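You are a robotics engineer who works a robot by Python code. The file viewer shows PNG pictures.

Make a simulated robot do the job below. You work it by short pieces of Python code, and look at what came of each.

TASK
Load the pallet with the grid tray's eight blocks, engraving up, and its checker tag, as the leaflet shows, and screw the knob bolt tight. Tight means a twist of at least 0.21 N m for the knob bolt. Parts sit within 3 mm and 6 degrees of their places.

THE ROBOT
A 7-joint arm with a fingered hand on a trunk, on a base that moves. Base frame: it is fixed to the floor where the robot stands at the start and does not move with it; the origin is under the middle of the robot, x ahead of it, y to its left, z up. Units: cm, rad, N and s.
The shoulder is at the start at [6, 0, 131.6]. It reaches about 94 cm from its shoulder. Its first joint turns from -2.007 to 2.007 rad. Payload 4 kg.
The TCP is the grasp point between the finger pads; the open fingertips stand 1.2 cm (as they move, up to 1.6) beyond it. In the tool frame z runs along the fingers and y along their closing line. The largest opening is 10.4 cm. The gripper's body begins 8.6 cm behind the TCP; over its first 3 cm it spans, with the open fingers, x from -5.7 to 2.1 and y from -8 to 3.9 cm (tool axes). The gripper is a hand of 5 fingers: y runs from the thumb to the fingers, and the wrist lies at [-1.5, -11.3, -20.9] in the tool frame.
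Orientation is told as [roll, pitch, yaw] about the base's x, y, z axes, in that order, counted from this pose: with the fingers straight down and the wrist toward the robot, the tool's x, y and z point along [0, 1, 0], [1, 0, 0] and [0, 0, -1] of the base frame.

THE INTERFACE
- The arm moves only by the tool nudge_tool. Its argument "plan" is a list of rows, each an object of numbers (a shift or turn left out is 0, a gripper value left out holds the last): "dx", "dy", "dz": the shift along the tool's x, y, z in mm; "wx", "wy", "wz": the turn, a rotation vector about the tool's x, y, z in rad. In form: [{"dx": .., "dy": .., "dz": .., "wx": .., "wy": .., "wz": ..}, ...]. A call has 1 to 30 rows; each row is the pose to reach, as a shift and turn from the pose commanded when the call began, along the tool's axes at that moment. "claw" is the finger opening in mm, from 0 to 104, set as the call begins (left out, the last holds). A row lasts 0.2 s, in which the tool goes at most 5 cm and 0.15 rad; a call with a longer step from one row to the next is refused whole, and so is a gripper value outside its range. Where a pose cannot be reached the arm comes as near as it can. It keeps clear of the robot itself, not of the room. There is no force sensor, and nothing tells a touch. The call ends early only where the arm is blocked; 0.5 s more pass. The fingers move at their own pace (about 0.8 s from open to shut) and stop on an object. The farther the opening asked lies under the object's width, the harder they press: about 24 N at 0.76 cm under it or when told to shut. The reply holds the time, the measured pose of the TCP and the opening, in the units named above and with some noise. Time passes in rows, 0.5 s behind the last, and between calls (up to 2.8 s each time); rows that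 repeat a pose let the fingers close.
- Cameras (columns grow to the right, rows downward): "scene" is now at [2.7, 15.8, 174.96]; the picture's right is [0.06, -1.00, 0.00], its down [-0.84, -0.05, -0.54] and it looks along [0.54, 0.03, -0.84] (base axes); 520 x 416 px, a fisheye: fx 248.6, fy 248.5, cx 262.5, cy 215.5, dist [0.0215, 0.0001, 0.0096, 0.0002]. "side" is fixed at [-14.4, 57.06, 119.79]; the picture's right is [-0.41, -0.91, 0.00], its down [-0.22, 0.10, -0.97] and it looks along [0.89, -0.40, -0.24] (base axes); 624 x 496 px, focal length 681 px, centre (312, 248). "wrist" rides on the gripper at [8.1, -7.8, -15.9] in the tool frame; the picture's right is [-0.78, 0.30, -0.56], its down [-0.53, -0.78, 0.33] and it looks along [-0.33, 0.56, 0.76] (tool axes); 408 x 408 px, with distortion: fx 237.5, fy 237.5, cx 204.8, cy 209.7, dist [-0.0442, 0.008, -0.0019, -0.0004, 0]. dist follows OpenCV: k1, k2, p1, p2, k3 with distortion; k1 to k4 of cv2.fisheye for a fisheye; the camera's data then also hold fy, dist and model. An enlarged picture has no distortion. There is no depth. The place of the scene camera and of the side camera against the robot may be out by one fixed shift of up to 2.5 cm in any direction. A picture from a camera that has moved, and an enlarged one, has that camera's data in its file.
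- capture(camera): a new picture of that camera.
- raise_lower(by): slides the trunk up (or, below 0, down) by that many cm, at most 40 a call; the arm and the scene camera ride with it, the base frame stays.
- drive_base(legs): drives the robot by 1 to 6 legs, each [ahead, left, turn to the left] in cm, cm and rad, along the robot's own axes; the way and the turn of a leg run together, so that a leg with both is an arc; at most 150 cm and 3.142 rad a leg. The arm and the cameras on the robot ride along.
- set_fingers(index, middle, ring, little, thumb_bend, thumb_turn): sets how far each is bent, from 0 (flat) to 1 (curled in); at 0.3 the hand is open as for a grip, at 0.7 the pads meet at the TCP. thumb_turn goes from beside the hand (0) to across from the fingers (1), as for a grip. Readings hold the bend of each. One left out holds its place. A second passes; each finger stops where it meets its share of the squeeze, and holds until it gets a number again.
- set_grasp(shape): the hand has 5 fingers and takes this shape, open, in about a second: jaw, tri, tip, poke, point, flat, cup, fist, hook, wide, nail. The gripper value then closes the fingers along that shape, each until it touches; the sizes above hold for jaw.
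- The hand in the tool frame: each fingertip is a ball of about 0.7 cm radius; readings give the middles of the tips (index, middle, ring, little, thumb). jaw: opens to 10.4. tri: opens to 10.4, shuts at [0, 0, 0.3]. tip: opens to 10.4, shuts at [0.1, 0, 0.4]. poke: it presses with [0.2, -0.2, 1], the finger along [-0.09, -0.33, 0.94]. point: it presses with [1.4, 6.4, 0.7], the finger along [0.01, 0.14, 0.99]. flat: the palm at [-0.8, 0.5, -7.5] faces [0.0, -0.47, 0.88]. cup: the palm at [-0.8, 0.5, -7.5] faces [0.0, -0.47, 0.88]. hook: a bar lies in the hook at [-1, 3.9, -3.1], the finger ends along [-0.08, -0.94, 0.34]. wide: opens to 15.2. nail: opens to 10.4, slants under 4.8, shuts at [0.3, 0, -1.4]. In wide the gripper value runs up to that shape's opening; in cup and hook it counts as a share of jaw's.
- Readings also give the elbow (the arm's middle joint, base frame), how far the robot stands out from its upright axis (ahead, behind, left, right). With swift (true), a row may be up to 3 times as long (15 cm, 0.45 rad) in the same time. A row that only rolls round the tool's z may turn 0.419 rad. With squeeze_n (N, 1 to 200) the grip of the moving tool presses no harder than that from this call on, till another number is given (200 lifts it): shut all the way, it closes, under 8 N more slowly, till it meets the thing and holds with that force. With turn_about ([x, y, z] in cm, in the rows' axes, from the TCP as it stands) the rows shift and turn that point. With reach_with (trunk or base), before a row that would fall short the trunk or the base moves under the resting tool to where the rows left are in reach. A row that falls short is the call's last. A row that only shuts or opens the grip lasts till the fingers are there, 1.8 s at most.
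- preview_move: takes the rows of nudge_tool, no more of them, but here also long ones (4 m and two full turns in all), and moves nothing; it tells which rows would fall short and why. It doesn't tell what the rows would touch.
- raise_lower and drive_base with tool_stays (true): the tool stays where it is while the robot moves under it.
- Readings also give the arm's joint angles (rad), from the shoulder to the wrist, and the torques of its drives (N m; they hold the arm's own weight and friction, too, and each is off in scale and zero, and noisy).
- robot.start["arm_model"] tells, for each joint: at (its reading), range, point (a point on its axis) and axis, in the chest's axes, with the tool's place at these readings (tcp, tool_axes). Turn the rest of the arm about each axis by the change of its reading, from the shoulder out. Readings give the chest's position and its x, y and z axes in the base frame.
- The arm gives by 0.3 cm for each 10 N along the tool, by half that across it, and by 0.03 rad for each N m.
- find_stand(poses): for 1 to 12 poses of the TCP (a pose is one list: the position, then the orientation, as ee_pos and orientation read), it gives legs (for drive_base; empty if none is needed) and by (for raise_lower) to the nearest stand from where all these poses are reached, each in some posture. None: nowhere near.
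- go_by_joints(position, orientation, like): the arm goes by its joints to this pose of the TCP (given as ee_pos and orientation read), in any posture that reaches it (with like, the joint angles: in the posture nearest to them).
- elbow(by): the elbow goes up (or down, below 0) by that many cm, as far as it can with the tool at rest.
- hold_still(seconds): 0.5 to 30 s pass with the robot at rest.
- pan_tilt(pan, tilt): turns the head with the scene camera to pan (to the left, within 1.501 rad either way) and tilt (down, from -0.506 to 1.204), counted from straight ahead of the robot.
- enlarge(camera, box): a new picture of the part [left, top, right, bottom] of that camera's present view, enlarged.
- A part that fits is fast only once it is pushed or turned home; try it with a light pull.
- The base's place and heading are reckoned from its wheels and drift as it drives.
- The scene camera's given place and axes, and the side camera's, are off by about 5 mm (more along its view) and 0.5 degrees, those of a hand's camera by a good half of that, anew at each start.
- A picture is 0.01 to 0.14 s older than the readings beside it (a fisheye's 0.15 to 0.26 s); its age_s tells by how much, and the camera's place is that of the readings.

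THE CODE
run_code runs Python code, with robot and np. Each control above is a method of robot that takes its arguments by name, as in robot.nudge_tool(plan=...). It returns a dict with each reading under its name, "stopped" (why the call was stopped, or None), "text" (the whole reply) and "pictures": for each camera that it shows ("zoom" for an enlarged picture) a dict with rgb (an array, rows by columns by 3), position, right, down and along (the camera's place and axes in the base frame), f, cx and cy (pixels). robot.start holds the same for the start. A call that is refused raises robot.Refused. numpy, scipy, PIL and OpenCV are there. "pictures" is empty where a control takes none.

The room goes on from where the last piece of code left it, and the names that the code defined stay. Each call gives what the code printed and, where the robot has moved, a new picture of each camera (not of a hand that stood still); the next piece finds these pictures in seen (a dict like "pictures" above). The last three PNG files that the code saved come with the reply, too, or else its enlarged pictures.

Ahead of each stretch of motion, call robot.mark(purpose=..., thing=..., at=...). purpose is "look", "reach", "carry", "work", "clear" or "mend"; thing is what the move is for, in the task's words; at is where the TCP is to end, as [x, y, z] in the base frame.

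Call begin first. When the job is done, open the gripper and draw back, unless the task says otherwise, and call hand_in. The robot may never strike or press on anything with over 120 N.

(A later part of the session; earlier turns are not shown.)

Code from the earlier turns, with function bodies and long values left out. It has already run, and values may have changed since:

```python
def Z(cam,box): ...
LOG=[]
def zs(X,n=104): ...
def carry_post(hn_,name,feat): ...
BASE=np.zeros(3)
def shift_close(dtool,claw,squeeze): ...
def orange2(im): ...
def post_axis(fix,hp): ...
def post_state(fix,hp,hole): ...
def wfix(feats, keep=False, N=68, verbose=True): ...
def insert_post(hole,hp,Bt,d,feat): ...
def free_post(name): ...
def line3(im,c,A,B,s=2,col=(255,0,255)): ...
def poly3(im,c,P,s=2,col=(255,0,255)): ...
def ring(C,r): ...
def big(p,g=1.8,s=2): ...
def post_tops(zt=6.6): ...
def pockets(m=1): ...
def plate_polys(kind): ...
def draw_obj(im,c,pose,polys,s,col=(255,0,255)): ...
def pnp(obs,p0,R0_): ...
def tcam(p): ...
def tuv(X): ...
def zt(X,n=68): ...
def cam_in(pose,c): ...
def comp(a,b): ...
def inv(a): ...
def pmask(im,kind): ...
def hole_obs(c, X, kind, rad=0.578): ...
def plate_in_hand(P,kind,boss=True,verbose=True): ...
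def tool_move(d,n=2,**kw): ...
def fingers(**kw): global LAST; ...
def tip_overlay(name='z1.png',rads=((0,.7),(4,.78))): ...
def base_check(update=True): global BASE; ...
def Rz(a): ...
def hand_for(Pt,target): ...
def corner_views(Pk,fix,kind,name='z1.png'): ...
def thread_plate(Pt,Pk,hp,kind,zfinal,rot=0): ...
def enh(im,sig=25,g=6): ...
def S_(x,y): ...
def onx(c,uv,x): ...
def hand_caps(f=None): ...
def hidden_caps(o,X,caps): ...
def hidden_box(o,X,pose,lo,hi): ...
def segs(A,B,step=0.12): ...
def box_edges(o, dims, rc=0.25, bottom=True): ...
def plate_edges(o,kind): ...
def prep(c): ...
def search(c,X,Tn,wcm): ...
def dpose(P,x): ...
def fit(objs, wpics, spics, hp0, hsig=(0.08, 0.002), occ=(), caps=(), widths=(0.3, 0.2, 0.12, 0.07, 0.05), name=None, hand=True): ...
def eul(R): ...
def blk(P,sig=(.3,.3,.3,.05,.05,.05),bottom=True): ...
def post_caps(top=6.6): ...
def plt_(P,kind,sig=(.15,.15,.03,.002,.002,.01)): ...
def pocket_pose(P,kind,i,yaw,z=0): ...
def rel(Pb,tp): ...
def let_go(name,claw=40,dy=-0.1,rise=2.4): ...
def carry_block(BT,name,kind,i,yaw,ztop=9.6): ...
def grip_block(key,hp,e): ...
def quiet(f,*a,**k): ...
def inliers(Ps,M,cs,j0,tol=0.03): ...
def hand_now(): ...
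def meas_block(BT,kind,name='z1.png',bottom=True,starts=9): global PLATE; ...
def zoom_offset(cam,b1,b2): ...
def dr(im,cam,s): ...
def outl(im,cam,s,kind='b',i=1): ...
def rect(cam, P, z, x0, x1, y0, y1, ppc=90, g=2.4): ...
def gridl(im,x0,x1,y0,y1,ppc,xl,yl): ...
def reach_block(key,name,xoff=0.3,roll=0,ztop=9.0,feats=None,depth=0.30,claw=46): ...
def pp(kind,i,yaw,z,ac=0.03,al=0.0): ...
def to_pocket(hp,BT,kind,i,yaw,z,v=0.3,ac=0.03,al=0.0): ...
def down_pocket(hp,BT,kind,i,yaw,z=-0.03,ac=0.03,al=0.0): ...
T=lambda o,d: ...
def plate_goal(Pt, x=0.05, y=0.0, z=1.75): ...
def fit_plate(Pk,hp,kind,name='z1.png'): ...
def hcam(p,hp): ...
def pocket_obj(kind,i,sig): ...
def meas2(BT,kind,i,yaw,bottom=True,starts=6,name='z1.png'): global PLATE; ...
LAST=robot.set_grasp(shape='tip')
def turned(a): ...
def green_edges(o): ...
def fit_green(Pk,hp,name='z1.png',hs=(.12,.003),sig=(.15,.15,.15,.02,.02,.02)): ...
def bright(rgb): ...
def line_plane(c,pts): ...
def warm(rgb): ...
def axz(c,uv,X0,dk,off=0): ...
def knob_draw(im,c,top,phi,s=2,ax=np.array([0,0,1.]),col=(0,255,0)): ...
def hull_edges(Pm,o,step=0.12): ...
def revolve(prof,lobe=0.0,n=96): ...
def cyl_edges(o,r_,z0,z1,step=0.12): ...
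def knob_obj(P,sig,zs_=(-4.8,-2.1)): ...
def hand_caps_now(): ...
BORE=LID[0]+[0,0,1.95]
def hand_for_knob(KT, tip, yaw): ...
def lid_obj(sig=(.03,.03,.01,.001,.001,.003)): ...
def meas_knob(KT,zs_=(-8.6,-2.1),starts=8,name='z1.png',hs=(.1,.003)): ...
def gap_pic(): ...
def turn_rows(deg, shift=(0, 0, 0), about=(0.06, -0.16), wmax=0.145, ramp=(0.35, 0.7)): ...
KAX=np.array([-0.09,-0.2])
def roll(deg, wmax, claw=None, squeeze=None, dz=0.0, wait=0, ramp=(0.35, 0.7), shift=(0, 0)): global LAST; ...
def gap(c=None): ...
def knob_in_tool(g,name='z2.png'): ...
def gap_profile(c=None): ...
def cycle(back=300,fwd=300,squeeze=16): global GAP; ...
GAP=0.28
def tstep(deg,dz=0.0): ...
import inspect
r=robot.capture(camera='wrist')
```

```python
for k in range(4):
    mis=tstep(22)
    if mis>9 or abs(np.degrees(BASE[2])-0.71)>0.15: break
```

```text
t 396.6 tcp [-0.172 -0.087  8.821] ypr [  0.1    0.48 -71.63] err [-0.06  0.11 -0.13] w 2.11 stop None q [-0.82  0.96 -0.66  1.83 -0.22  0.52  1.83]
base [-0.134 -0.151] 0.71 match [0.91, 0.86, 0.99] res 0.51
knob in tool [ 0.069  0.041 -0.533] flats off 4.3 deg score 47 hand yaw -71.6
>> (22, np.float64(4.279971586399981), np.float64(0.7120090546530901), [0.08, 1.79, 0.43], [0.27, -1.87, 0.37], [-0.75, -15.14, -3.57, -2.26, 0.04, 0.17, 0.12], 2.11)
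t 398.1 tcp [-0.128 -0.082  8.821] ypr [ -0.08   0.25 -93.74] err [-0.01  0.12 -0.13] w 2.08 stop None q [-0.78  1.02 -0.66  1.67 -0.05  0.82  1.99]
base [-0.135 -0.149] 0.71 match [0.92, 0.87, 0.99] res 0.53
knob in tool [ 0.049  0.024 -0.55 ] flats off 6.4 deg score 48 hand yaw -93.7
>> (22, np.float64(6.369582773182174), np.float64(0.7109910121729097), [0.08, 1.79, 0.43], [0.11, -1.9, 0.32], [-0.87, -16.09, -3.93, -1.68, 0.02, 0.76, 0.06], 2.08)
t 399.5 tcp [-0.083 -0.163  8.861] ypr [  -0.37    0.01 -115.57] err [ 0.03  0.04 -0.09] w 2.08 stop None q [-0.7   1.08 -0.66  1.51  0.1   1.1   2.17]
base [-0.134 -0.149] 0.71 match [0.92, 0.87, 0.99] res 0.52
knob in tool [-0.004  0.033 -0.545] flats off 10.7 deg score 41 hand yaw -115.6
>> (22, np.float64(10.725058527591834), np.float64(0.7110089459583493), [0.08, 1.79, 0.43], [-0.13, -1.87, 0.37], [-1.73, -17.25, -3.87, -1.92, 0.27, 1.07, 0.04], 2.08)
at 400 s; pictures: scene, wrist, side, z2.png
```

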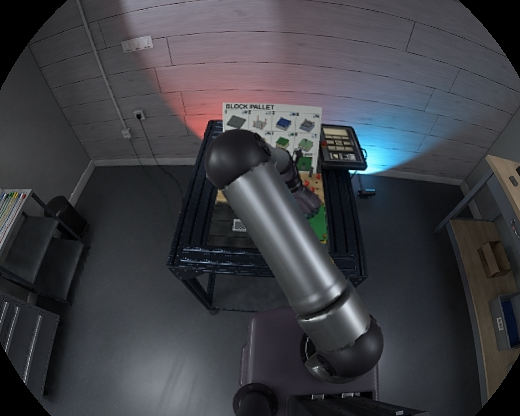

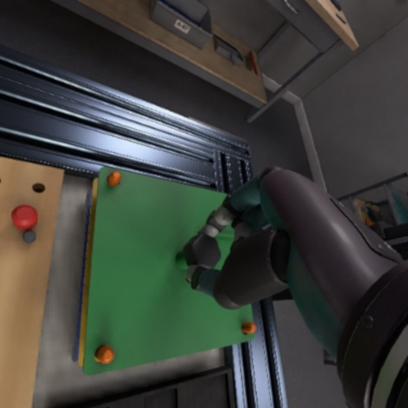

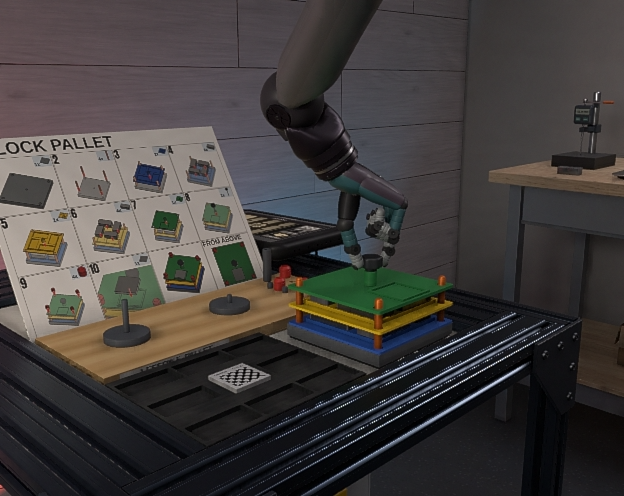

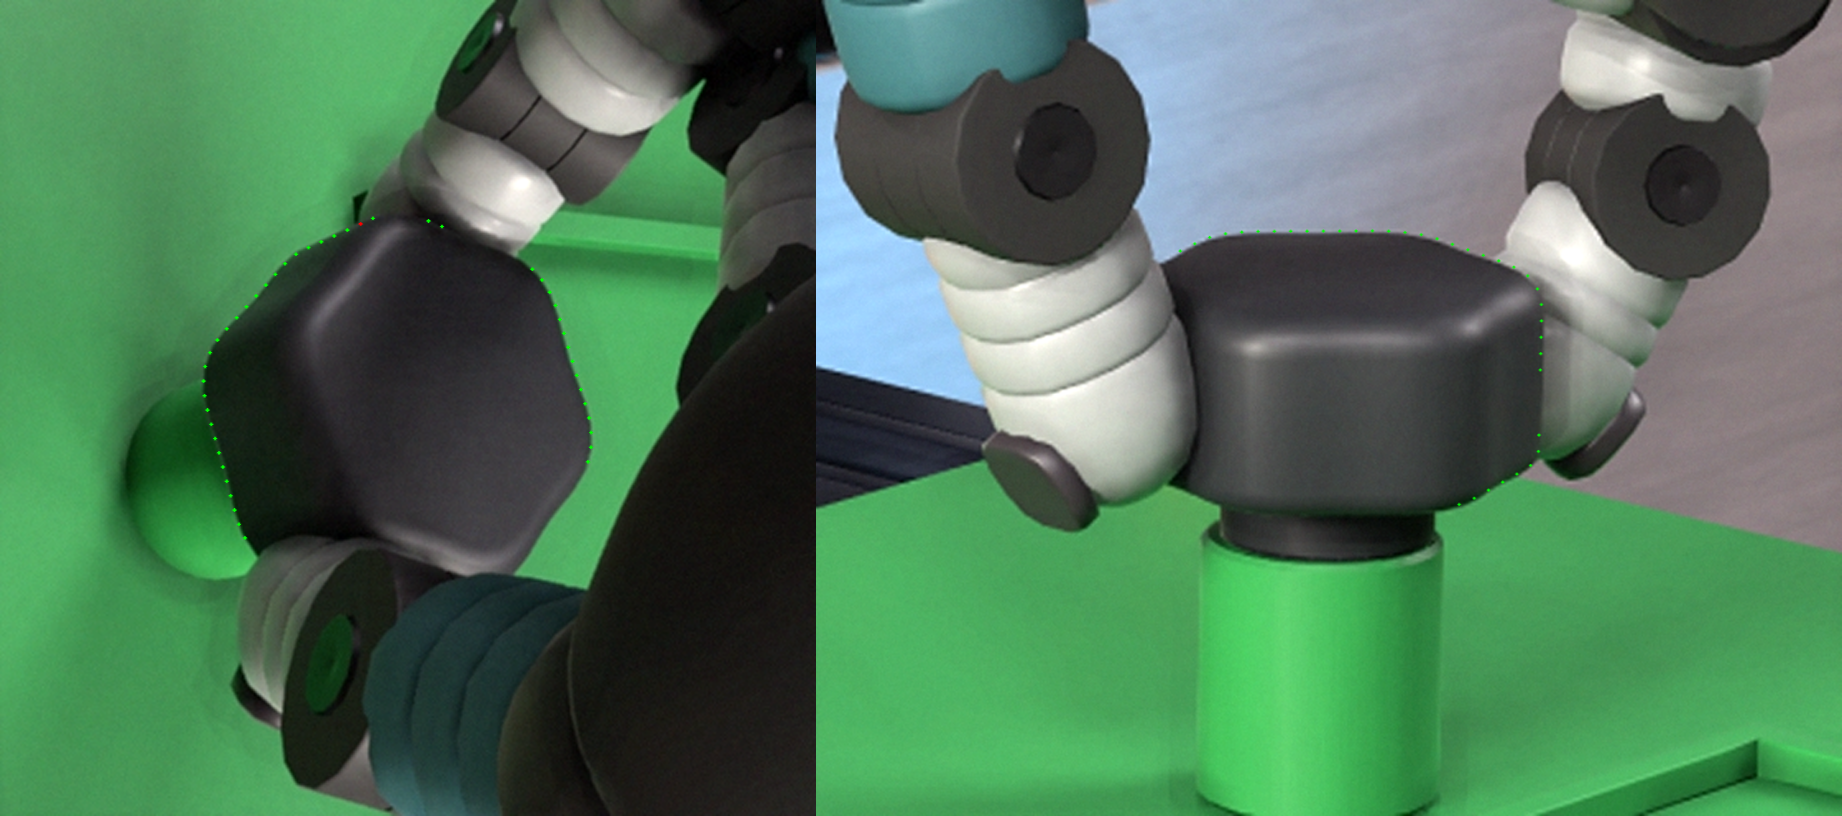

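```python
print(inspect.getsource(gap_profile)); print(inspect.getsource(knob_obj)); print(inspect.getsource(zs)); print(GAP,BORE)
print(gap_profile())
p=zs(np.r_[KAX,7.6],24)
from PIL import Image
Image.fromarray(np.clip((p['rgb']/255.)**0.6*255,0,255).astype(np.uint8)).save('g.png'); print(p['rgb'].shape)
```

```text
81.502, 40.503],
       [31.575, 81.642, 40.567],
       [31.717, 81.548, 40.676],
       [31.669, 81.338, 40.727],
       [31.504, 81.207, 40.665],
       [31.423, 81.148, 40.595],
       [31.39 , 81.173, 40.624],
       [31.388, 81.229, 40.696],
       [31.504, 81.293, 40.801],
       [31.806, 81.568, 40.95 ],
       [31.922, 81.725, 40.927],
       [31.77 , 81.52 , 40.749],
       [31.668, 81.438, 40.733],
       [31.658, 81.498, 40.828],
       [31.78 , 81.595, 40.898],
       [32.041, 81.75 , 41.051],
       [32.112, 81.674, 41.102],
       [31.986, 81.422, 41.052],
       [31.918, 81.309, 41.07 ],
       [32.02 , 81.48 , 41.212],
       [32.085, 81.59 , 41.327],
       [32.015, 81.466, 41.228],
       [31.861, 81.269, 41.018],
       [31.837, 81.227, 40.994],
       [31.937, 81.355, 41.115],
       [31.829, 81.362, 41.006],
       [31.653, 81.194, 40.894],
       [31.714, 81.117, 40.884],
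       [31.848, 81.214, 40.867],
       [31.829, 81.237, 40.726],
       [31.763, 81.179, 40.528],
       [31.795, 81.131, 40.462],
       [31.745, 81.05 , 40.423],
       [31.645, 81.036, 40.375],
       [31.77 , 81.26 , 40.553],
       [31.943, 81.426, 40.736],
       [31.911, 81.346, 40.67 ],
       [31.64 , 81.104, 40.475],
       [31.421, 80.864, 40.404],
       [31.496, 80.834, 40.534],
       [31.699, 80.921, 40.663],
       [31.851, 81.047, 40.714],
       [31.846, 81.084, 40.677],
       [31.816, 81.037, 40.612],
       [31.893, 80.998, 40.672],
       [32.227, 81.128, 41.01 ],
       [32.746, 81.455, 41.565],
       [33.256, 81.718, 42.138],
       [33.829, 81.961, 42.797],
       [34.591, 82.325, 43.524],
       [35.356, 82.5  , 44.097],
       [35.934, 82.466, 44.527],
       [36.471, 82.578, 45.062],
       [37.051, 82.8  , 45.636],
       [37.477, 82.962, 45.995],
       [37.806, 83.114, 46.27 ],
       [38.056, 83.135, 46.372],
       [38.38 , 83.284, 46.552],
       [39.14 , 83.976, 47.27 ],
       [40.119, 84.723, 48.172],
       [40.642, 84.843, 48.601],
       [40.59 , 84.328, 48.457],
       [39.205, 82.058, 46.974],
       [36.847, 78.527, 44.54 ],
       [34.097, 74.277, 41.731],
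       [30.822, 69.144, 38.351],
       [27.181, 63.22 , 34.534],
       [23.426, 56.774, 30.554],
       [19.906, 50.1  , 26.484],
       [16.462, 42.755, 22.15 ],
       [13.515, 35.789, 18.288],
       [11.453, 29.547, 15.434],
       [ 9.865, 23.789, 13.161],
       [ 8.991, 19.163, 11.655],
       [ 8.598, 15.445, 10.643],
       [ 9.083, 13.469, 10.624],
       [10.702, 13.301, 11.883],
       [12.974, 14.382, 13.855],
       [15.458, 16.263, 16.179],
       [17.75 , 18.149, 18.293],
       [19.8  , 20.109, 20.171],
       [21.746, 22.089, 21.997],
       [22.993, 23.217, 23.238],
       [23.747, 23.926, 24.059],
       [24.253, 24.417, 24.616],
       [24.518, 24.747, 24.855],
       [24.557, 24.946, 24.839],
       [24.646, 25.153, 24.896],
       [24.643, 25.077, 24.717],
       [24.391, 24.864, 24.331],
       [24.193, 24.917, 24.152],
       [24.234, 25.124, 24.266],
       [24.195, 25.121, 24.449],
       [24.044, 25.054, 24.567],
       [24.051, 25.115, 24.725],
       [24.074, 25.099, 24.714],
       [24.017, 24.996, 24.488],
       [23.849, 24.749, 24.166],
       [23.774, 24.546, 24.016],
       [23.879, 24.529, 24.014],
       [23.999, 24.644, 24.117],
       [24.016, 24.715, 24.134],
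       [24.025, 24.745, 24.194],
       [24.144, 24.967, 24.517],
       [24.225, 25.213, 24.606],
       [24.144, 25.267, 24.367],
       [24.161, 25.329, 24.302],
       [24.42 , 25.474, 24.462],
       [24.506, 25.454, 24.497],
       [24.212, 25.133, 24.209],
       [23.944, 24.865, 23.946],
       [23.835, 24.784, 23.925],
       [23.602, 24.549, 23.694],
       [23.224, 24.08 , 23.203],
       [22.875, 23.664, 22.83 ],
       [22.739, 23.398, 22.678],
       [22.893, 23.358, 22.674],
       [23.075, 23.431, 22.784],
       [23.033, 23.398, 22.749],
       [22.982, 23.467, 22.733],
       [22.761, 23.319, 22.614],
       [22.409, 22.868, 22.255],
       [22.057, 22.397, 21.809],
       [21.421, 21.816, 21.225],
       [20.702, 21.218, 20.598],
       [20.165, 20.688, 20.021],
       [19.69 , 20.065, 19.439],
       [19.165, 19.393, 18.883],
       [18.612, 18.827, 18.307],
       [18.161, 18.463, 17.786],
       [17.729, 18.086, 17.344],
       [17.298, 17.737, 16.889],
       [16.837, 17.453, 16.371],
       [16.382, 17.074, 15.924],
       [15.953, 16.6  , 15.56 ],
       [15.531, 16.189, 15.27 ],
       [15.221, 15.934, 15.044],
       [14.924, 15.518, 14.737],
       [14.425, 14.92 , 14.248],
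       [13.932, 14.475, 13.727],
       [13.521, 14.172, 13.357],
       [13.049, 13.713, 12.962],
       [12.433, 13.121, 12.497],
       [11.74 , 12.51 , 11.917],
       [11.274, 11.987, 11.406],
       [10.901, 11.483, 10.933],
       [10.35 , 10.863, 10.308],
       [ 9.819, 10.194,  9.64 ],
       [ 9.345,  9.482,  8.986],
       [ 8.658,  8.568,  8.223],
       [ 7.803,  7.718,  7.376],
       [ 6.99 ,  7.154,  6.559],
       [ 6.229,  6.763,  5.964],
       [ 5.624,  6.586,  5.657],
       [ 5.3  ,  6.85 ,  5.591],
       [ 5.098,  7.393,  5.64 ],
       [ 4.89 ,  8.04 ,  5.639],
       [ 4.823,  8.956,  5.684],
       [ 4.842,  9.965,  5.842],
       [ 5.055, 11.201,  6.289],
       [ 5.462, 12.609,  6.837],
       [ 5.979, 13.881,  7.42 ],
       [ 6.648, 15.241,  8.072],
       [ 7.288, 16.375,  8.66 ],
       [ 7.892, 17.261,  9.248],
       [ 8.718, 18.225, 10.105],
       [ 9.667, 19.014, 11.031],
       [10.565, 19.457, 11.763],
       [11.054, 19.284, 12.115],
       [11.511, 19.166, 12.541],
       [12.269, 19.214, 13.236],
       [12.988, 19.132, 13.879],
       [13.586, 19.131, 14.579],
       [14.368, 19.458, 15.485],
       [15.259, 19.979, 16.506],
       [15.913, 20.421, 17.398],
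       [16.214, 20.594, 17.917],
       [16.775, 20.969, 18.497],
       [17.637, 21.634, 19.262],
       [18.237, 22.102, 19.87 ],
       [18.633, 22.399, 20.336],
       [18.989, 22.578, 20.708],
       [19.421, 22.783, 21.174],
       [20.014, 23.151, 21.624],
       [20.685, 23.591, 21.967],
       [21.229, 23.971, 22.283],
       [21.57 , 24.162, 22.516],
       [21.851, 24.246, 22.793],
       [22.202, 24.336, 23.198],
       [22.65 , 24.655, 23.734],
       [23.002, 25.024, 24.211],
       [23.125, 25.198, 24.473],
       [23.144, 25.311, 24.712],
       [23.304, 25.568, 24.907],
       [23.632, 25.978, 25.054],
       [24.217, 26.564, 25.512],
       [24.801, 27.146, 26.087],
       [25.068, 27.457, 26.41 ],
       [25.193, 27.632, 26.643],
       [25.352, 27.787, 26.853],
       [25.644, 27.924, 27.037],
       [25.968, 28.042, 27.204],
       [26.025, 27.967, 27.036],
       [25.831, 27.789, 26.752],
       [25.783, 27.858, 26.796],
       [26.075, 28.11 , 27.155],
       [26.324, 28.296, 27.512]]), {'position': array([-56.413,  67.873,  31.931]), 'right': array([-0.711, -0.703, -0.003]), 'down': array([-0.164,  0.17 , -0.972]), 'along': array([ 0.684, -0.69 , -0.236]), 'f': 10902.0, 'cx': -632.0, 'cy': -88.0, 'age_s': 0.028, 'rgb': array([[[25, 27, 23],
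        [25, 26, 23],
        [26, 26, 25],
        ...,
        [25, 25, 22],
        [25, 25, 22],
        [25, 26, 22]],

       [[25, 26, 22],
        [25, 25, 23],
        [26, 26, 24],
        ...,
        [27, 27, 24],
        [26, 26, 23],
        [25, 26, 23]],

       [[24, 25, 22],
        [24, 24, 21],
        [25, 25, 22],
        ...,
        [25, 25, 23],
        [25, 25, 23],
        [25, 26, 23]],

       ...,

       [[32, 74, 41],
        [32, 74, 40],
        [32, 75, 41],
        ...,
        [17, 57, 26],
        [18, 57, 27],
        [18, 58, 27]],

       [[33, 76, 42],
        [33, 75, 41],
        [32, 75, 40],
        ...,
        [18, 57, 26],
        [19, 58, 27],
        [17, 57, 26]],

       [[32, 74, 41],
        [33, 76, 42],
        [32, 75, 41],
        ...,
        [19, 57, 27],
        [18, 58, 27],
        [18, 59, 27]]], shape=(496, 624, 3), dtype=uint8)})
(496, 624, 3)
at 400 s; pictures: g.png
```

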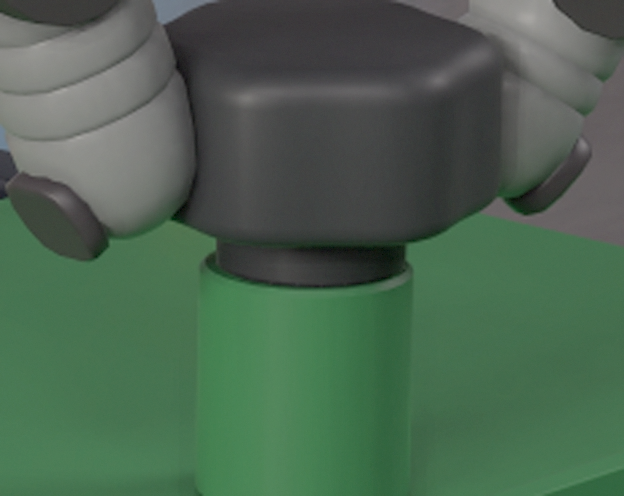

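```python
def knob_top():
    p=zs(np.r_[KAX,8.4],40); return p
KT=[knob_top()]
for k in range(2):
    mis=tstep(20); KT.append(knob_top())
    if mis+16*(LAST['fingertips'][4][0]-0.05)>12 or abs(np.degrees(BASE[2])-0.71)>0.15: break
print(LAST["joints allow a turn about the tool's z of"])
```

```text
t 401.1 tcp [-0.118 -0.171  8.861] ypr [  -0.43    0.05 -135.69] err [-0.01  0.03 -0.09] w 2.08 stop None q [-0.62  1.13 -0.67  1.38  0.23  1.31  2.36]
base [-0.134 -0.15 ] 0.71 match [0.92, 0.87, 0.99] res 0.5
knob in tool [ 0.034 -0.01  -0.56 ] flats off 12.4 deg score 48 hand yaw -135.7
>> (20, np.float64(12.36321258459374), np.float64(0.7098076807459431), [0.17, 1.84, 0.48], [-0.13, -1.87, 0.37], [-1.03, -17.61, -3.49, -1.88, 0.42, 1.23, 0.1], 2.08)
t 402.7 tcp [-0.016 -0.071  8.961] ypr [  -0.77   -0.13 -155.39] err [0.1  0.13 0.01] w 2.03 stop None q [-0.53  1.17 -0.66  1.29  0.38  1.47  2.57]
base [-0.134 -0.15 ] 0.71 match [0.91, 0.87, 0.99] res 0.51
knob in tool [ 0.031  0.003 -0.486] flats off 15.4 deg score 46 hand yaw -155.4
>> (20, np.float64(15.407728366217), np.float64(0.7092691691206174), [0.22, 1.75, 0.37], [-0.13, -1.87, 0.37], [-0.32, -18.95, -3.63, -1.89, 0.25, 1.23, 0.2], 2.03)
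[0.873, -6.283]
at 403 s; pictures: scene, wrist, side, z2.png
```

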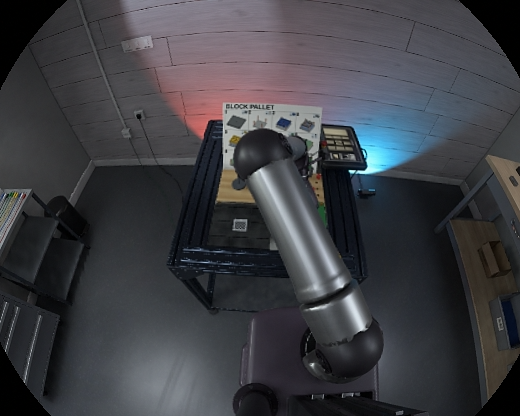

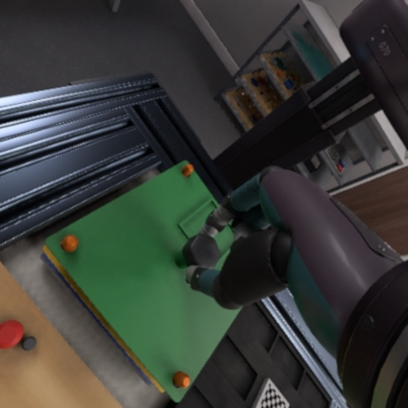

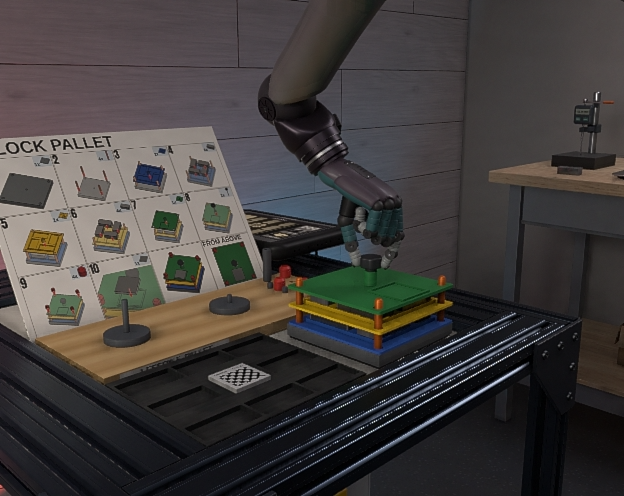

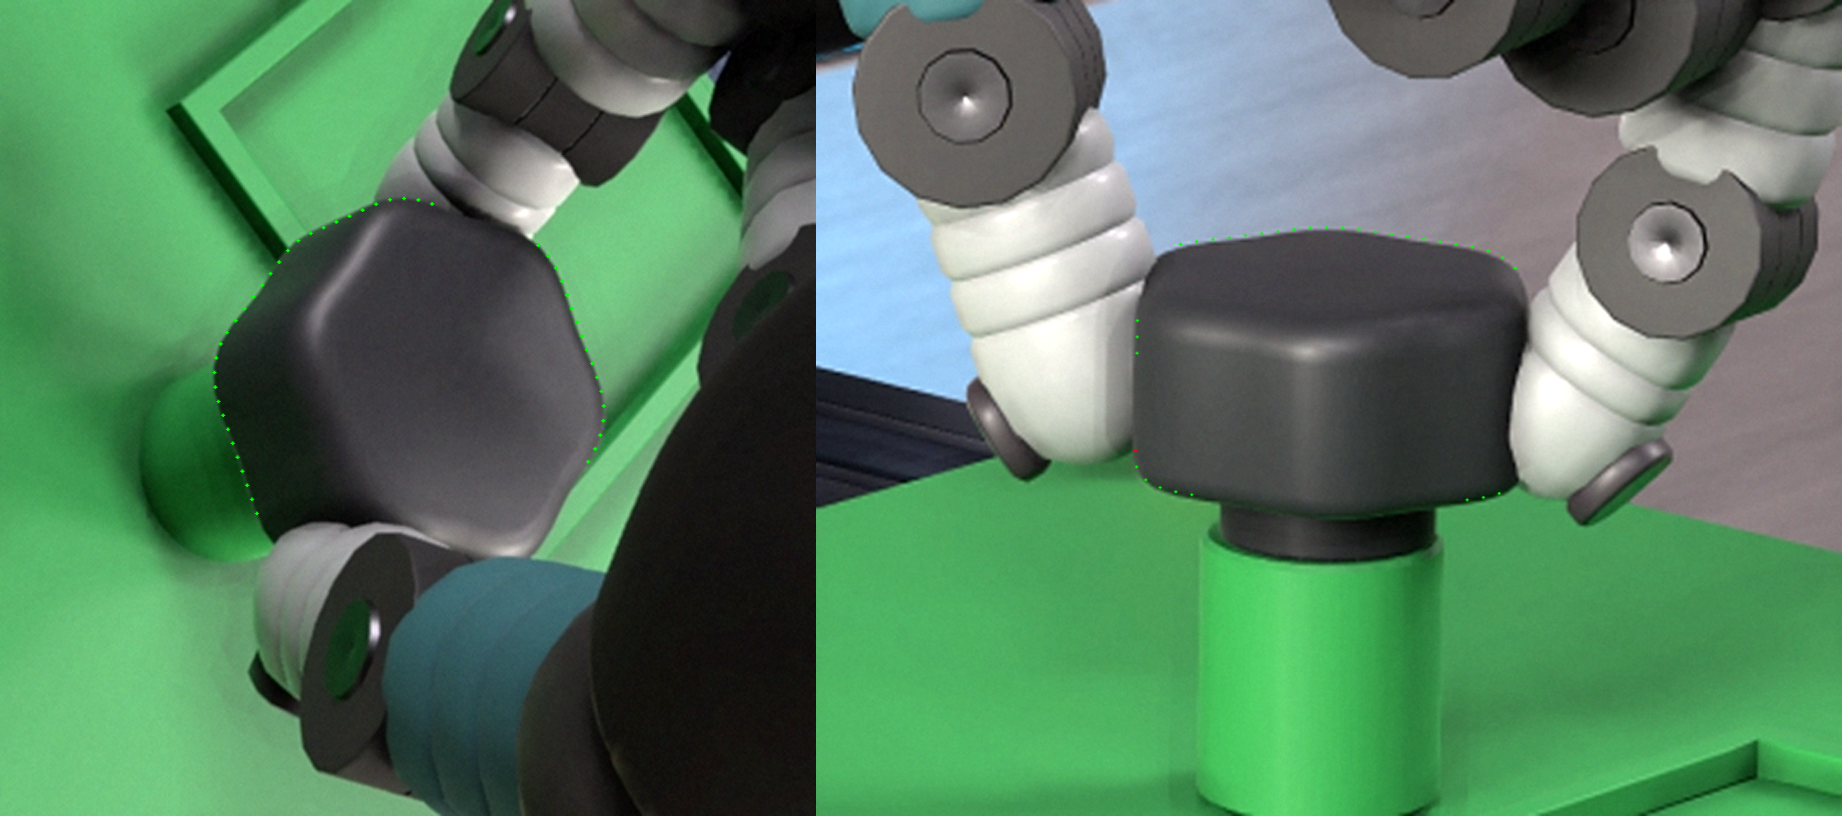

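```python
tstep(15)
```

```text
t 404.0 tcp [-0.008 -0.02   8.961] ypr [  -0.42   -0.54 -170.12] err [0.1  0.18 0.01] w 2.02 stop None q [-0.47  1.19 -0.66  1.24  0.49  1.56  2.74]
base [-0.134 -0.151] 0.71 match [0.91, 0.86, 0.99] res 0.51
knob in tool [ 0.081 -0.007 -0.511] flats off 16.4 deg score 50 hand yaw -170.1
>> (15, np.float64(16.369153477835518), np.float64(0.7106916626696382), [0.08, 1.87, 0.45], [-0.13, -1.87, 0.37], [0.32, -18.59, -4.19, -2.45, 0.17, 0.81, 0.37], 2.02)
at 404 s; pictures: scene, wrist, side, z2.png
```

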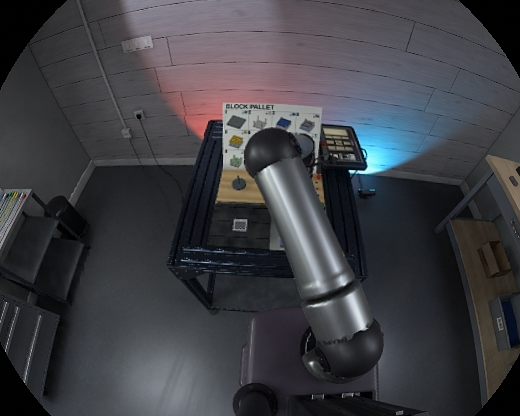

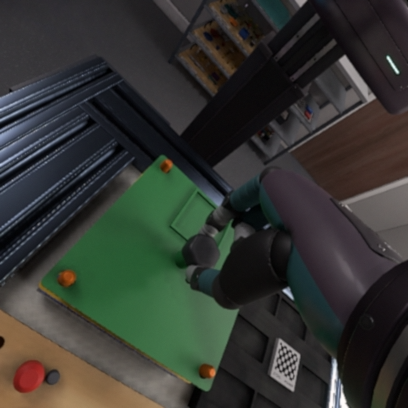

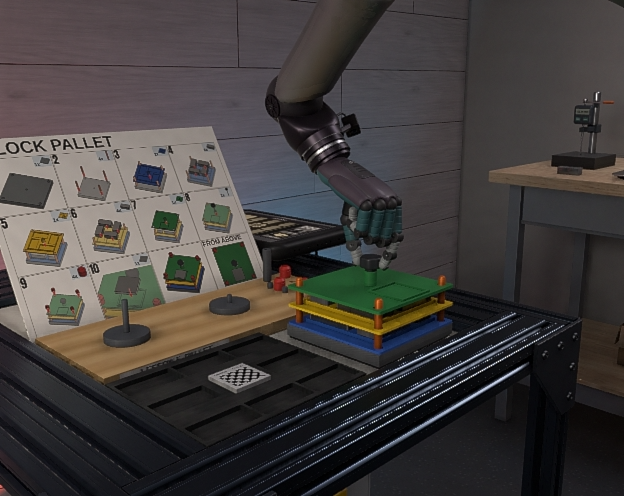

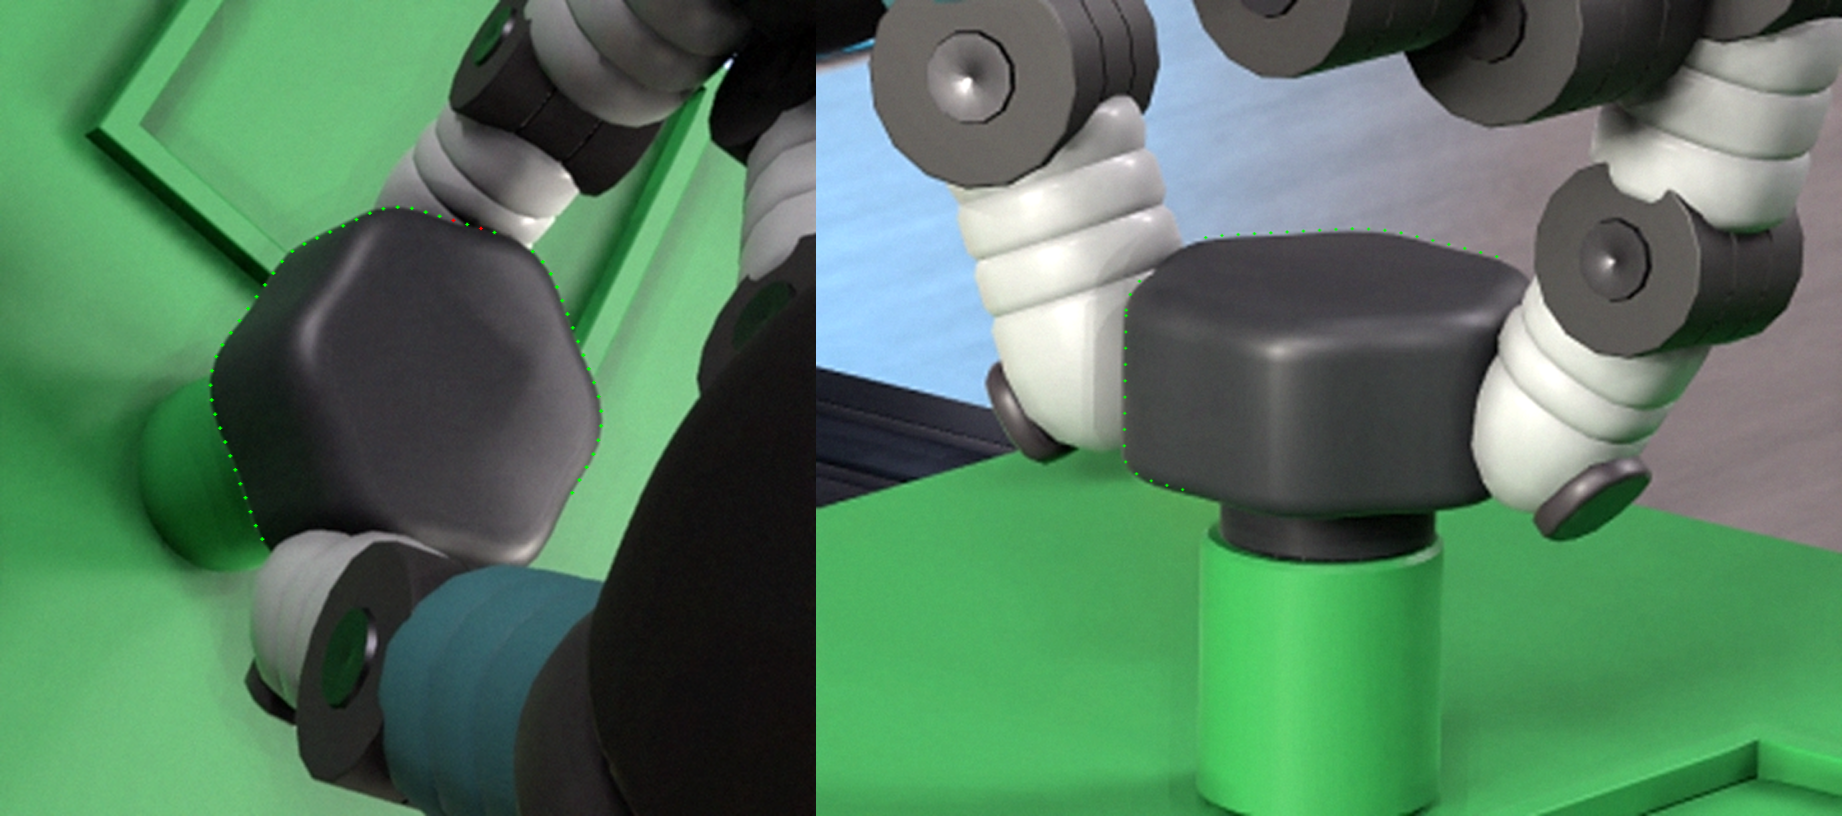

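```python
tstep(20)
print(LAST["joints allow a turn about the tool's z of"])
```

```text
t 405.4 tcp [-0.096  0.258  8.901] ypr [ -0.76  -0.6  169.94] err [ 0.02  0.46 -0.05] w 2.02 stop None q [-0.4   1.2  -0.66  1.23  0.65  1.61  2.96]
base [-0.135 -0.15 ] 0.71 match [0.91, 0.86, 0.99] res 0.52
knob in tool [ 0.42  -0.051 -0.553] flats off 22.0 deg score 46 hand yaw 169.9
>> (20, np.float64(21.96482372545813), np.float64(0.7065000169627064), [0.07, 1.75, 0.34], [0.01, -1.92, 0.26], [2.33, -17.73, -6.25, -2.02, -1.07, 0.2, 0.58], 2.02)
[0.175, -6.283]
at 405 s; pictures: scene, wrist, side, z2.png
```

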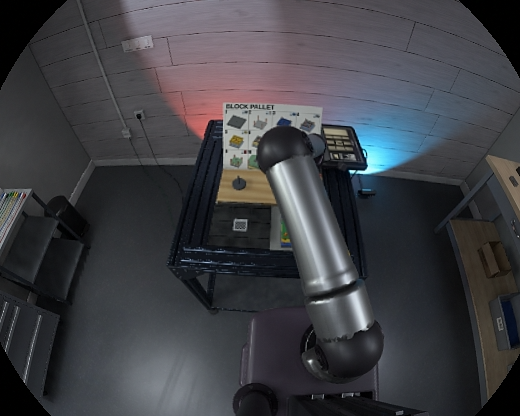

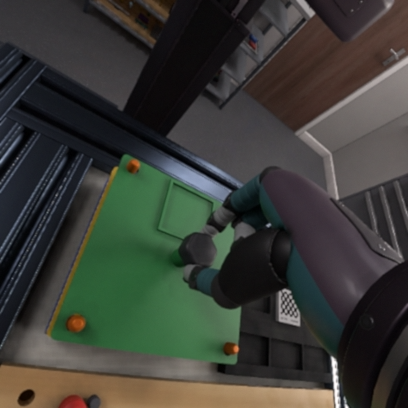

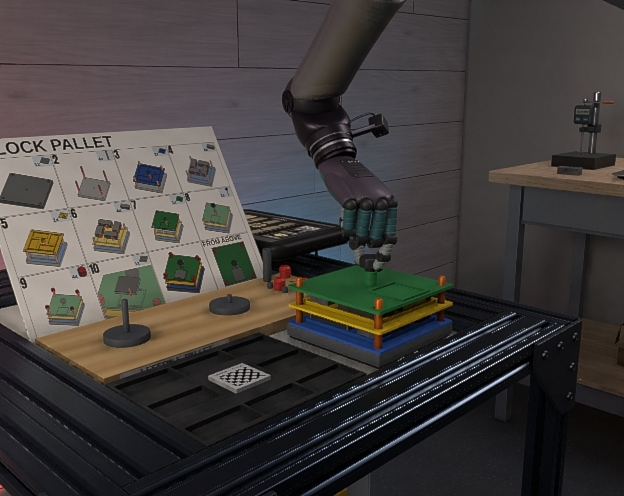

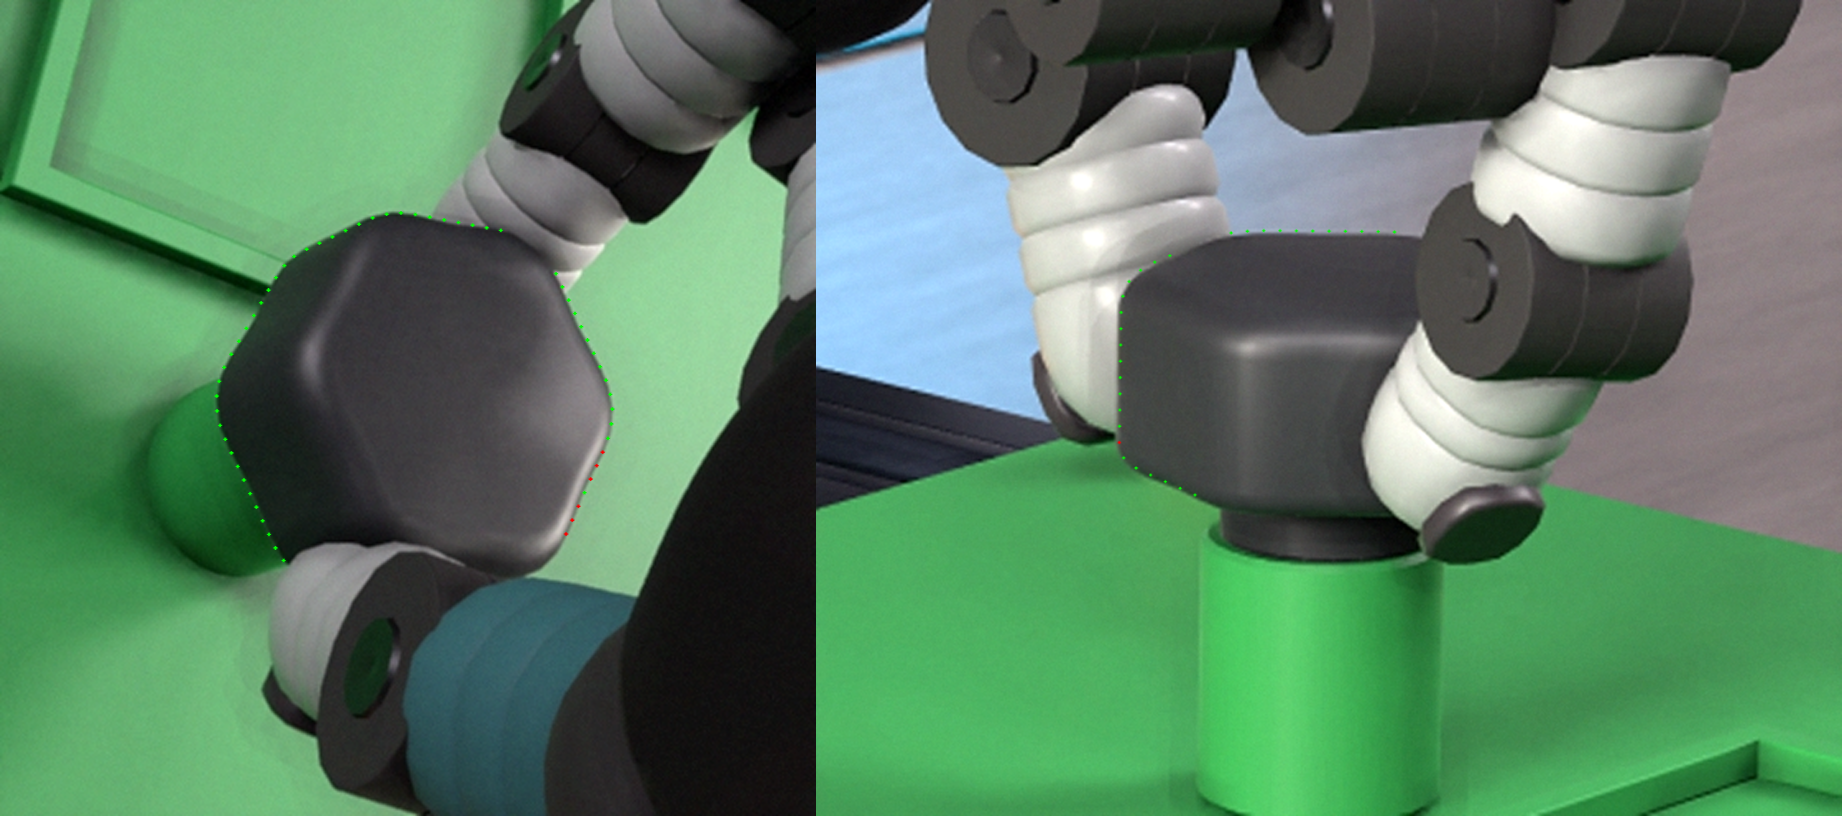

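```python
from scipy.spatial.transform import Rotation as Rot_
AM=robot.start['arm_model']
def fk_all(q):
    R=np.eye(3); t=np.zeros(3); out=[]
    for i in range(7):
        a=np.array(AM['axis'][i]); a=a/np.linalg.norm(a); p=np.array(AM['point'][i])
        pw=R@p+t; aw=R@a; Ri=Rot_.from_rotvec(aw*(q[i]-AM['at'][i])).as_matrix()
        R=Ri@R; t=Ri@(t-pw)+pw; out.append((pw/100,aw,R.copy()))
    return out,(R@np.array(AM['tcp'])+t)/100,R@np.array(AM['tool_axes']).T
D_=[l[2] for l in LOG if 'joint torques' in l[2]]
print(len(D_))
Q_=np.array([d['joint angles'] for d in D_]); TQ=np.array([d['joint torques'] for d in D_]); TM=np.array([d['time'] for d in D_]); WD=np.array([d['width'] for d in D_])
np.set_printoptions(linewidth=200)
for i in range(len(D_)-40,len(D_)): print(TM[i],WD[i],Q_[i].round(2),TQ[i])
```

```text
155
297.0 1.2 [-0.39  1.47 -0.18  0.51 -0.42  1.42  2.05] [ -0.22 -25.14  -2.68  -6.15  -1.09   0.44   0.11]
302.8 1.21 [-0.38  1.13 -0.84  1.63 -1.69 -1.45  0.5 ] [ -0.02 -18.25  -5.78  -2.5    0.3   -0.91   0.07]
304.2 1.21 [-0.36  1.16 -0.81  1.64 -1.66 -1.43  0.46] [  0.15 -18.38  -5.31  -2.03   0.51  -0.8    0.01]
305.2 1.21 [-0.36  1.17 -0.81  1.63 -1.65 -1.42  0.46] [  0.24 -18.67  -5.6   -2.33   0.46  -0.76   0.03]
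307.3 4.56 [-0.39  1.12 -0.85  1.66 -1.68 -1.45  0.48] [ -0.4  -18.38  -5.76  -2.14   0.26  -0.79   0.13]
310.6 4.56 [-0.2   1.4  -0.9   0.87 -1.48 -0.96  1.77] [ -0.08 -23.33  -5.29  -3.94   0.68   0.21   0.13]
311.6 2.32 [-0.19  1.4  -0.9   0.87 -1.48 -0.96  1.78] [ -0.08 -23.62  -5.26  -3.38   0.51   0.11   0.11]
313.5 2.4 [-0.21  1.3  -0.95  0.89 -1.55 -1.04  1.84] [ -0.64 -24.23  -5.96  -3.77   0.66   0.15   0.06]
316.9 2.41 [-0.45  0.96 -0.94  1.64 -1.83 -1.52  0.66] [  0.16 -16.85  -5.5   -2.93   0.51  -0.57   0.06]
317.6 2.4 [-0.45  0.96 -0.93  1.66 -1.81 -1.5   0.62] [ -0.07 -16.81  -5.36  -2.93   0.56  -0.55   0.02]
320.0 2.4 [-0.43  1.01 -0.89  1.66 -1.77 -1.46  0.57] [  0.34 -17.04  -5.42  -2.54   0.46  -0.76   0.03]
322.1 2.34 [-0.4   1.1  -0.85  1.64 -1.7  -1.44  0.52] [  0.52 -17.54  -5.61  -2.11   0.41  -0.53   0.02]
323.1 2.34 [-0.4   1.11 -0.85  1.64 -1.7  -1.44  0.53] [  0.05 -17.83  -5.37  -2.51   0.5   -0.69   0.05]
323.8 2.33 [-0.4   1.12 -0.84  1.63 -1.7  -1.43  0.53] [  0.24 -15.7   -4.51  -2.25   0.35  -0.17  -0.04]
329.1 2.29 [-0.78  1.   -0.65  1.7  -0.1   0.78  1.96] [ -1.49 -16.47  -3.    -3.97   0.18  -0.25   0.09]
331.1 2.26 [-0.55  1.16 -0.66  1.31  0.32  1.44  2.52] [ -0.73 -19.27  -4.14  -4.44   0.27  -0.09   0.01]
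336.2 4.84 [-0.41  1.24 -0.81  1.26 -2.21 -1.67 -0.02] [ -0.47 -19.61  -5.93  -2.95  -0.18  -0.87   0.02]
337.2 3.18 [-0.42  1.23 -0.82  1.28 -2.21 -1.67 -0.02] [  0.02 -20.09  -5.46  -2.67  -0.11  -0.81   0.09]
343.9 2.39 [-0.56  1.15 -0.66  1.32  0.33  1.43  2.52] [ -0.25 -19.92  -5.47  -3.43  -0.39   0.82   0.09]
349.1 4.63 [-0.42  1.24 -0.83  1.28 -2.2  -1.67 -0.03] [ -0.78 -19.44  -5.88  -2.63  -0.08  -0.68   0.14]
351.4 2.46 [-0.42  1.24 -0.83  1.29 -2.2  -1.67 -0.03] [ -0.59 -20.32  -5.25  -2.75   0.11  -0.9    0.04]
357.9 2.12 [-0.56  1.16 -0.66  1.32  0.33  1.43  2.52] [ -1.1  -18.31  -3.    -2.09   0.19   1.65  -0.07]
363.0 4.69 [-0.42  1.24 -0.82  1.28 -2.21 -1.67 -0.03] [ -0.39 -19.55  -5.68  -2.79  -0.2   -0.84   0.04]
365.1 2.43 [-0.42  1.24 -0.82  1.28 -2.2  -1.67 -0.03] [ -0.07 -19.78  -5.62  -1.89  -0.27  -0.87   0.07]
371.6 2.32 [-0.56  1.16 -0.67  1.31  0.34  1.43  2.51] [  0.38 -17.63  -4.22  -1.74  -0.44   1.04   0.09]
376.1 4.71 [-0.38  1.12 -0.83  1.63 -1.71 -1.44  0.52] [ -0.34 -17.95  -5.65  -2.49   0.3   -0.56   0.11]
378.0 2.41 [-0.38  1.12 -0.83  1.63 -1.7  -1.43  0.52] [ -1.2  -17.81  -4.11  -2.17   0.55  -0.96   0.1 ]
383.4 2.34 [-0.56  1.16 -0.66  1.31  0.34  1.43  2.51] [ -0.53 -19.19  -4.07  -3.18  -0.07   0.58   0.05]
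388.1 4.64 [-0.55  0.99 -0.82  2.02 -1.12 -0.94  0.98] [  0.01 -15.45  -5.54  -1.81   0.45  -0.44   0.13]
390.1 2.15 [-0.56  0.99 -0.82  2.02 -1.12 -0.94  0.98] [ -0.22 -15.79  -5.86  -1.79   0.61  -0.39   0.02]
392.0 2.08 [-0.7   0.94 -0.79  2.11 -0.78 -0.59  1.21] [ -0.2  -13.92  -4.34   0.37  -0.06   0.1    0.05]
393.4 2.08 [-0.79  0.92 -0.76  2.09 -0.6  -0.28  1.4 ] [ -1.63 -14.03  -3.28  -0.49  -0.06  -0.1    0.12]
395.3 2.08 [-0.84  0.93 -0.7   1.97 -0.34  0.19  1.62] [  0.1  -13.92  -3.78  -1.28  -0.05   0.2    0.11]
396.6 2.11 [-0.82  0.96 -0.66  1.83 -0.22  0.52  1.83] [ -0.75 -15.14  -3.57  -2.26   0.04   0.17   0.12]
398.1 2.08 [-0.78  1.02 -0.66  1.67 -0.05  0.82  1.99] [ -0.87 -16.09  -3.93  -1.68   0.02   0.76   0.06]
399.5 2.08 [-0.7   1.08 -0.66  1.51  0.1   1.1   2.17] [ -1.73 -17.25  -3.87  -1.92   0.27   1.07   0.04]
401.1 2.08 [-0.62  1.13 -0.67  1.38  0.23  1.31  2.36] [ -1.03 -17.61  -3.49  -1.88   0.42   1.23   0.1 ]
402.7 2.03 [-0.53  1.17 -0.66  1.29  0.38  1.47  2.57] [ -0.32 -18.95  -3.63  -1.89   0.25   1.23   0.2 ]
404.0 2.02 [-0.47  1.19 -0.66  1.24  0.49  1.56  2.74] [  0.32 -18.59  -4.19  -2.45   0.17   0.81   0.37]
405.4 2.02 [-0.4   1.2  -0.66  1.23  0.65  1.61  2.96] [  2.33 -17.73  -6.25  -2.02  -1.07   0.2    0.58]
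at 405 s; pictures: none, as the robot has not moved
```

```python
G_=np.array([0,0,-9.81])
def feats(q,j):
    o,tcp,Rt=fk_all(q); pj,aj,_=o[j]; f=[]
    for i in range(j,7):
        for k in range(3): f.append(aj@np.cross(o[i][2][:,k],G_))
    return np.array(f+[1.0])
free=(TM<323.5)|(WD>4.4)
GM={}; RES=np.zeros_like(TQ); SG=np.zeros(7)
dq=np.sign(np.diff(Q_,axis=0,prepend=Q_[:1]))*np.minimum(1,np.abs(np.diff(Q_,axis=0,prepend=Q_[:1]))/0.05)
for j in range(7):
    X=np.array([np.r_[feats(q,j),dq[n,j]] for n,q in enumerate(Q_)]); w=free.astype(float)
    for it in range(20):
        c=np.linalg.solve((X*w[:,None]).T@X+1e-2*np.eye(X.shape[1]),(X*w[:,None]).T@TQ[:,j]); e=TQ[:,j]-X@c
        s=1.48*np.median(abs(e[free])); w=free/(1+(e/(2.5*s))**2)**2
    RES[:,j]=e; SG[j]=s; GM[j]=c; print(j,'sigma',round(s,3),'fric',round(c[-1],3))
def wrench(n):
    o,tcp,Rt=fk_all(Q_[n]); P=tcp+Rt[:,2]*0.003
    J=np.array([np.r_[np.cross(a,P-p)@Rt,a@Rt] for p,a,_ in o])
    pr=np.array([20,20,20,0.06,0.06,1.0]); W=1/(SG*1.2+0.08*abs(RES[n]))
    A=np.vstack([J*W[:,None],np.diag(1/pr)]); b=np.r_[RES[n]*W,np.zeros(6)]
    x=np.linalg.lstsq(A,b,rcond=None)[0]; C=np.linalg.inv(A.T@A)
    return x,np.sqrt(np.diag(C)),np.abs(A@x-b).max()
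for n in range(len(D_)-26,len(D_)):
    x,s,m=wrench(n); print(TM[n],WD[n],'F',x[:3].round(1),'M',x[3:].round(2),'+-',s[5].round(2),'fit',m.round(1))
```

```text
0 sigma 0.4 fric 0.085
1 sigma 0.331 fric 0.24
2 sigma 0.229 fric 0.152
3 sigma 0.362 fric 0.061
4 sigma 0.09 fric 0.036
5 sigma 0.083 fric 0.02
6 sigma 0.045 fric 0.025
329.1 2.29 F [ 0.9 -3.8  4. ] M [ 0.   -0.01  0.07] +- 0.07 fit 1.0
331.1 2.26 F [-0.8 -3.7  2.8] M [ 0.   -0.01  0.03] +- 0.08 fit 0.8
336.2 4.84 F [ 0.   0.1 -0.2] M [ 0.    0.01 -0.05] +- 0.07 fit 0.7
337.2 3.18 F [-0.1  0.  -0.1] M [ 0.   -0.    0.02] +- 0.07 fit 0.7
343.9 2.39 F [-0.5 -0.3 -0.9] M [ 0.   -0.02  0.04] +- 0.07 fit 0.8
349.1 4.63 F [-0.2 -0.2  0.6] M [0.01 0.02 0.1 ] +- 0.08 fit 1.4
351.4 2.46 F [-1.1  0.4 -0.3] M [ 0.   -0.   -0.01] +- 0.07 fit 0.7
357.9 2.12 F [-4.6  2.1  1.6] M [-0.   -0.01  0.  ] +- 0.09 fit 1.0
363.0 4.69 F [-0.1  0.2  0.2] M [ 0.01  0.01 -0.04] +- 0.07 fit 0.4
365.1 2.43 F [0.6 0.5 0.2] M [ 0.01 -0.01 -0.04] +- 0.07 fit 1.2
371.6 2.32 F [-1.   2.6  3.3] M [-0.   -0.    0.03] +- 0.07 fit 0.8
376.1 4.71 F [-0.1 -0.1  0.9] M [0.01 0.01 0.06] +- 0.07 fit 0.8
378.0 2.41 F [0.1 2.3 1.7] M [ 0. -0.  0.] +- 0.07 fit 0.4
383.4 2.34 F [-1.4 -1.   1.5] M [ 0.01 -0.01  0.04] +- 0.08 fit 0.8
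388.1 4.64 F [ 0.1 -0.4  0.1] M [0.01 0.01 0.06] +- 0.07 fit 0.9
390.1 2.15 F [-0.6 -0.4 -1.1] M [ 0.01 -0.01 -0.05] +- 0.07 fit 0.7
392.0 2.08 F [-0.  -4.2  0.4] M [ 0.   -0.01  0.01] +- 0.07 fit 0.7
393.4 2.08 F [ 0.9 -5.   0.3] M [ 0.   -0.01  0.07] +- 0.07 fit 0.8
395.3 2.08 F [-0.4 -1.1  3.6] M [ 0.01 -0.    0.09] +- 0.07 fit 1.1
396.6 2.11 F [-0.3 -2.6  2.6] M [ 0.01 -0.01  0.13] +- 0.07 fit 0.7
398.1 2.08 F [-2.8 -2.2  1.8] M [ 0.01 -0.    0.14] +- 0.07 fit 0.4
399.5 2.08 F [-4.2 -1.8  1.5] M [ 0.   -0.    0.17] +- 0.08 fit 0.7
401.1 2.08 F [-4.3  0.   2.6] M [ 0.01 -0.01  0.24] +- 0.08 fit 0.5
402.7 2.03 F [-3.   1.1  1.5] M [ 0.01 -0.01  0.28] +- 0.08 fit 1.1
404.0 2.02 F [-0.9  0.7  3. ] M [ 0.  -0.   0.4] +- 0.09 fit 0.7
405.4 2.02 F [ 5.1 -0.2  3.6] M [0.   0.01 0.35] +- 0.11 fit 0.6
at 405 s; pictures: none, as the robot has not moved
```

```python
a=Z('side',[15,280,105,345])['rgb']; b=Z('side',[255,240,315,300])['rgb']; c=Z('side',[150,235,260,305])['rgb']
def gam(x,g=0.6): return np.clip((x/255.)**g*255,0,255).astype(np.uint8)
def hcat(L):
    H=max(x.shape[0] for x in L); return np.hstack([np.pad(x,((0,H-x.shape[0]),(0,0),(0,0))) for x in L])
Image.fromarray(hcat([gam(a),gam(b),gam(c)])).save('g.png')
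```

```text
at 405 s; pictures: g.png
```

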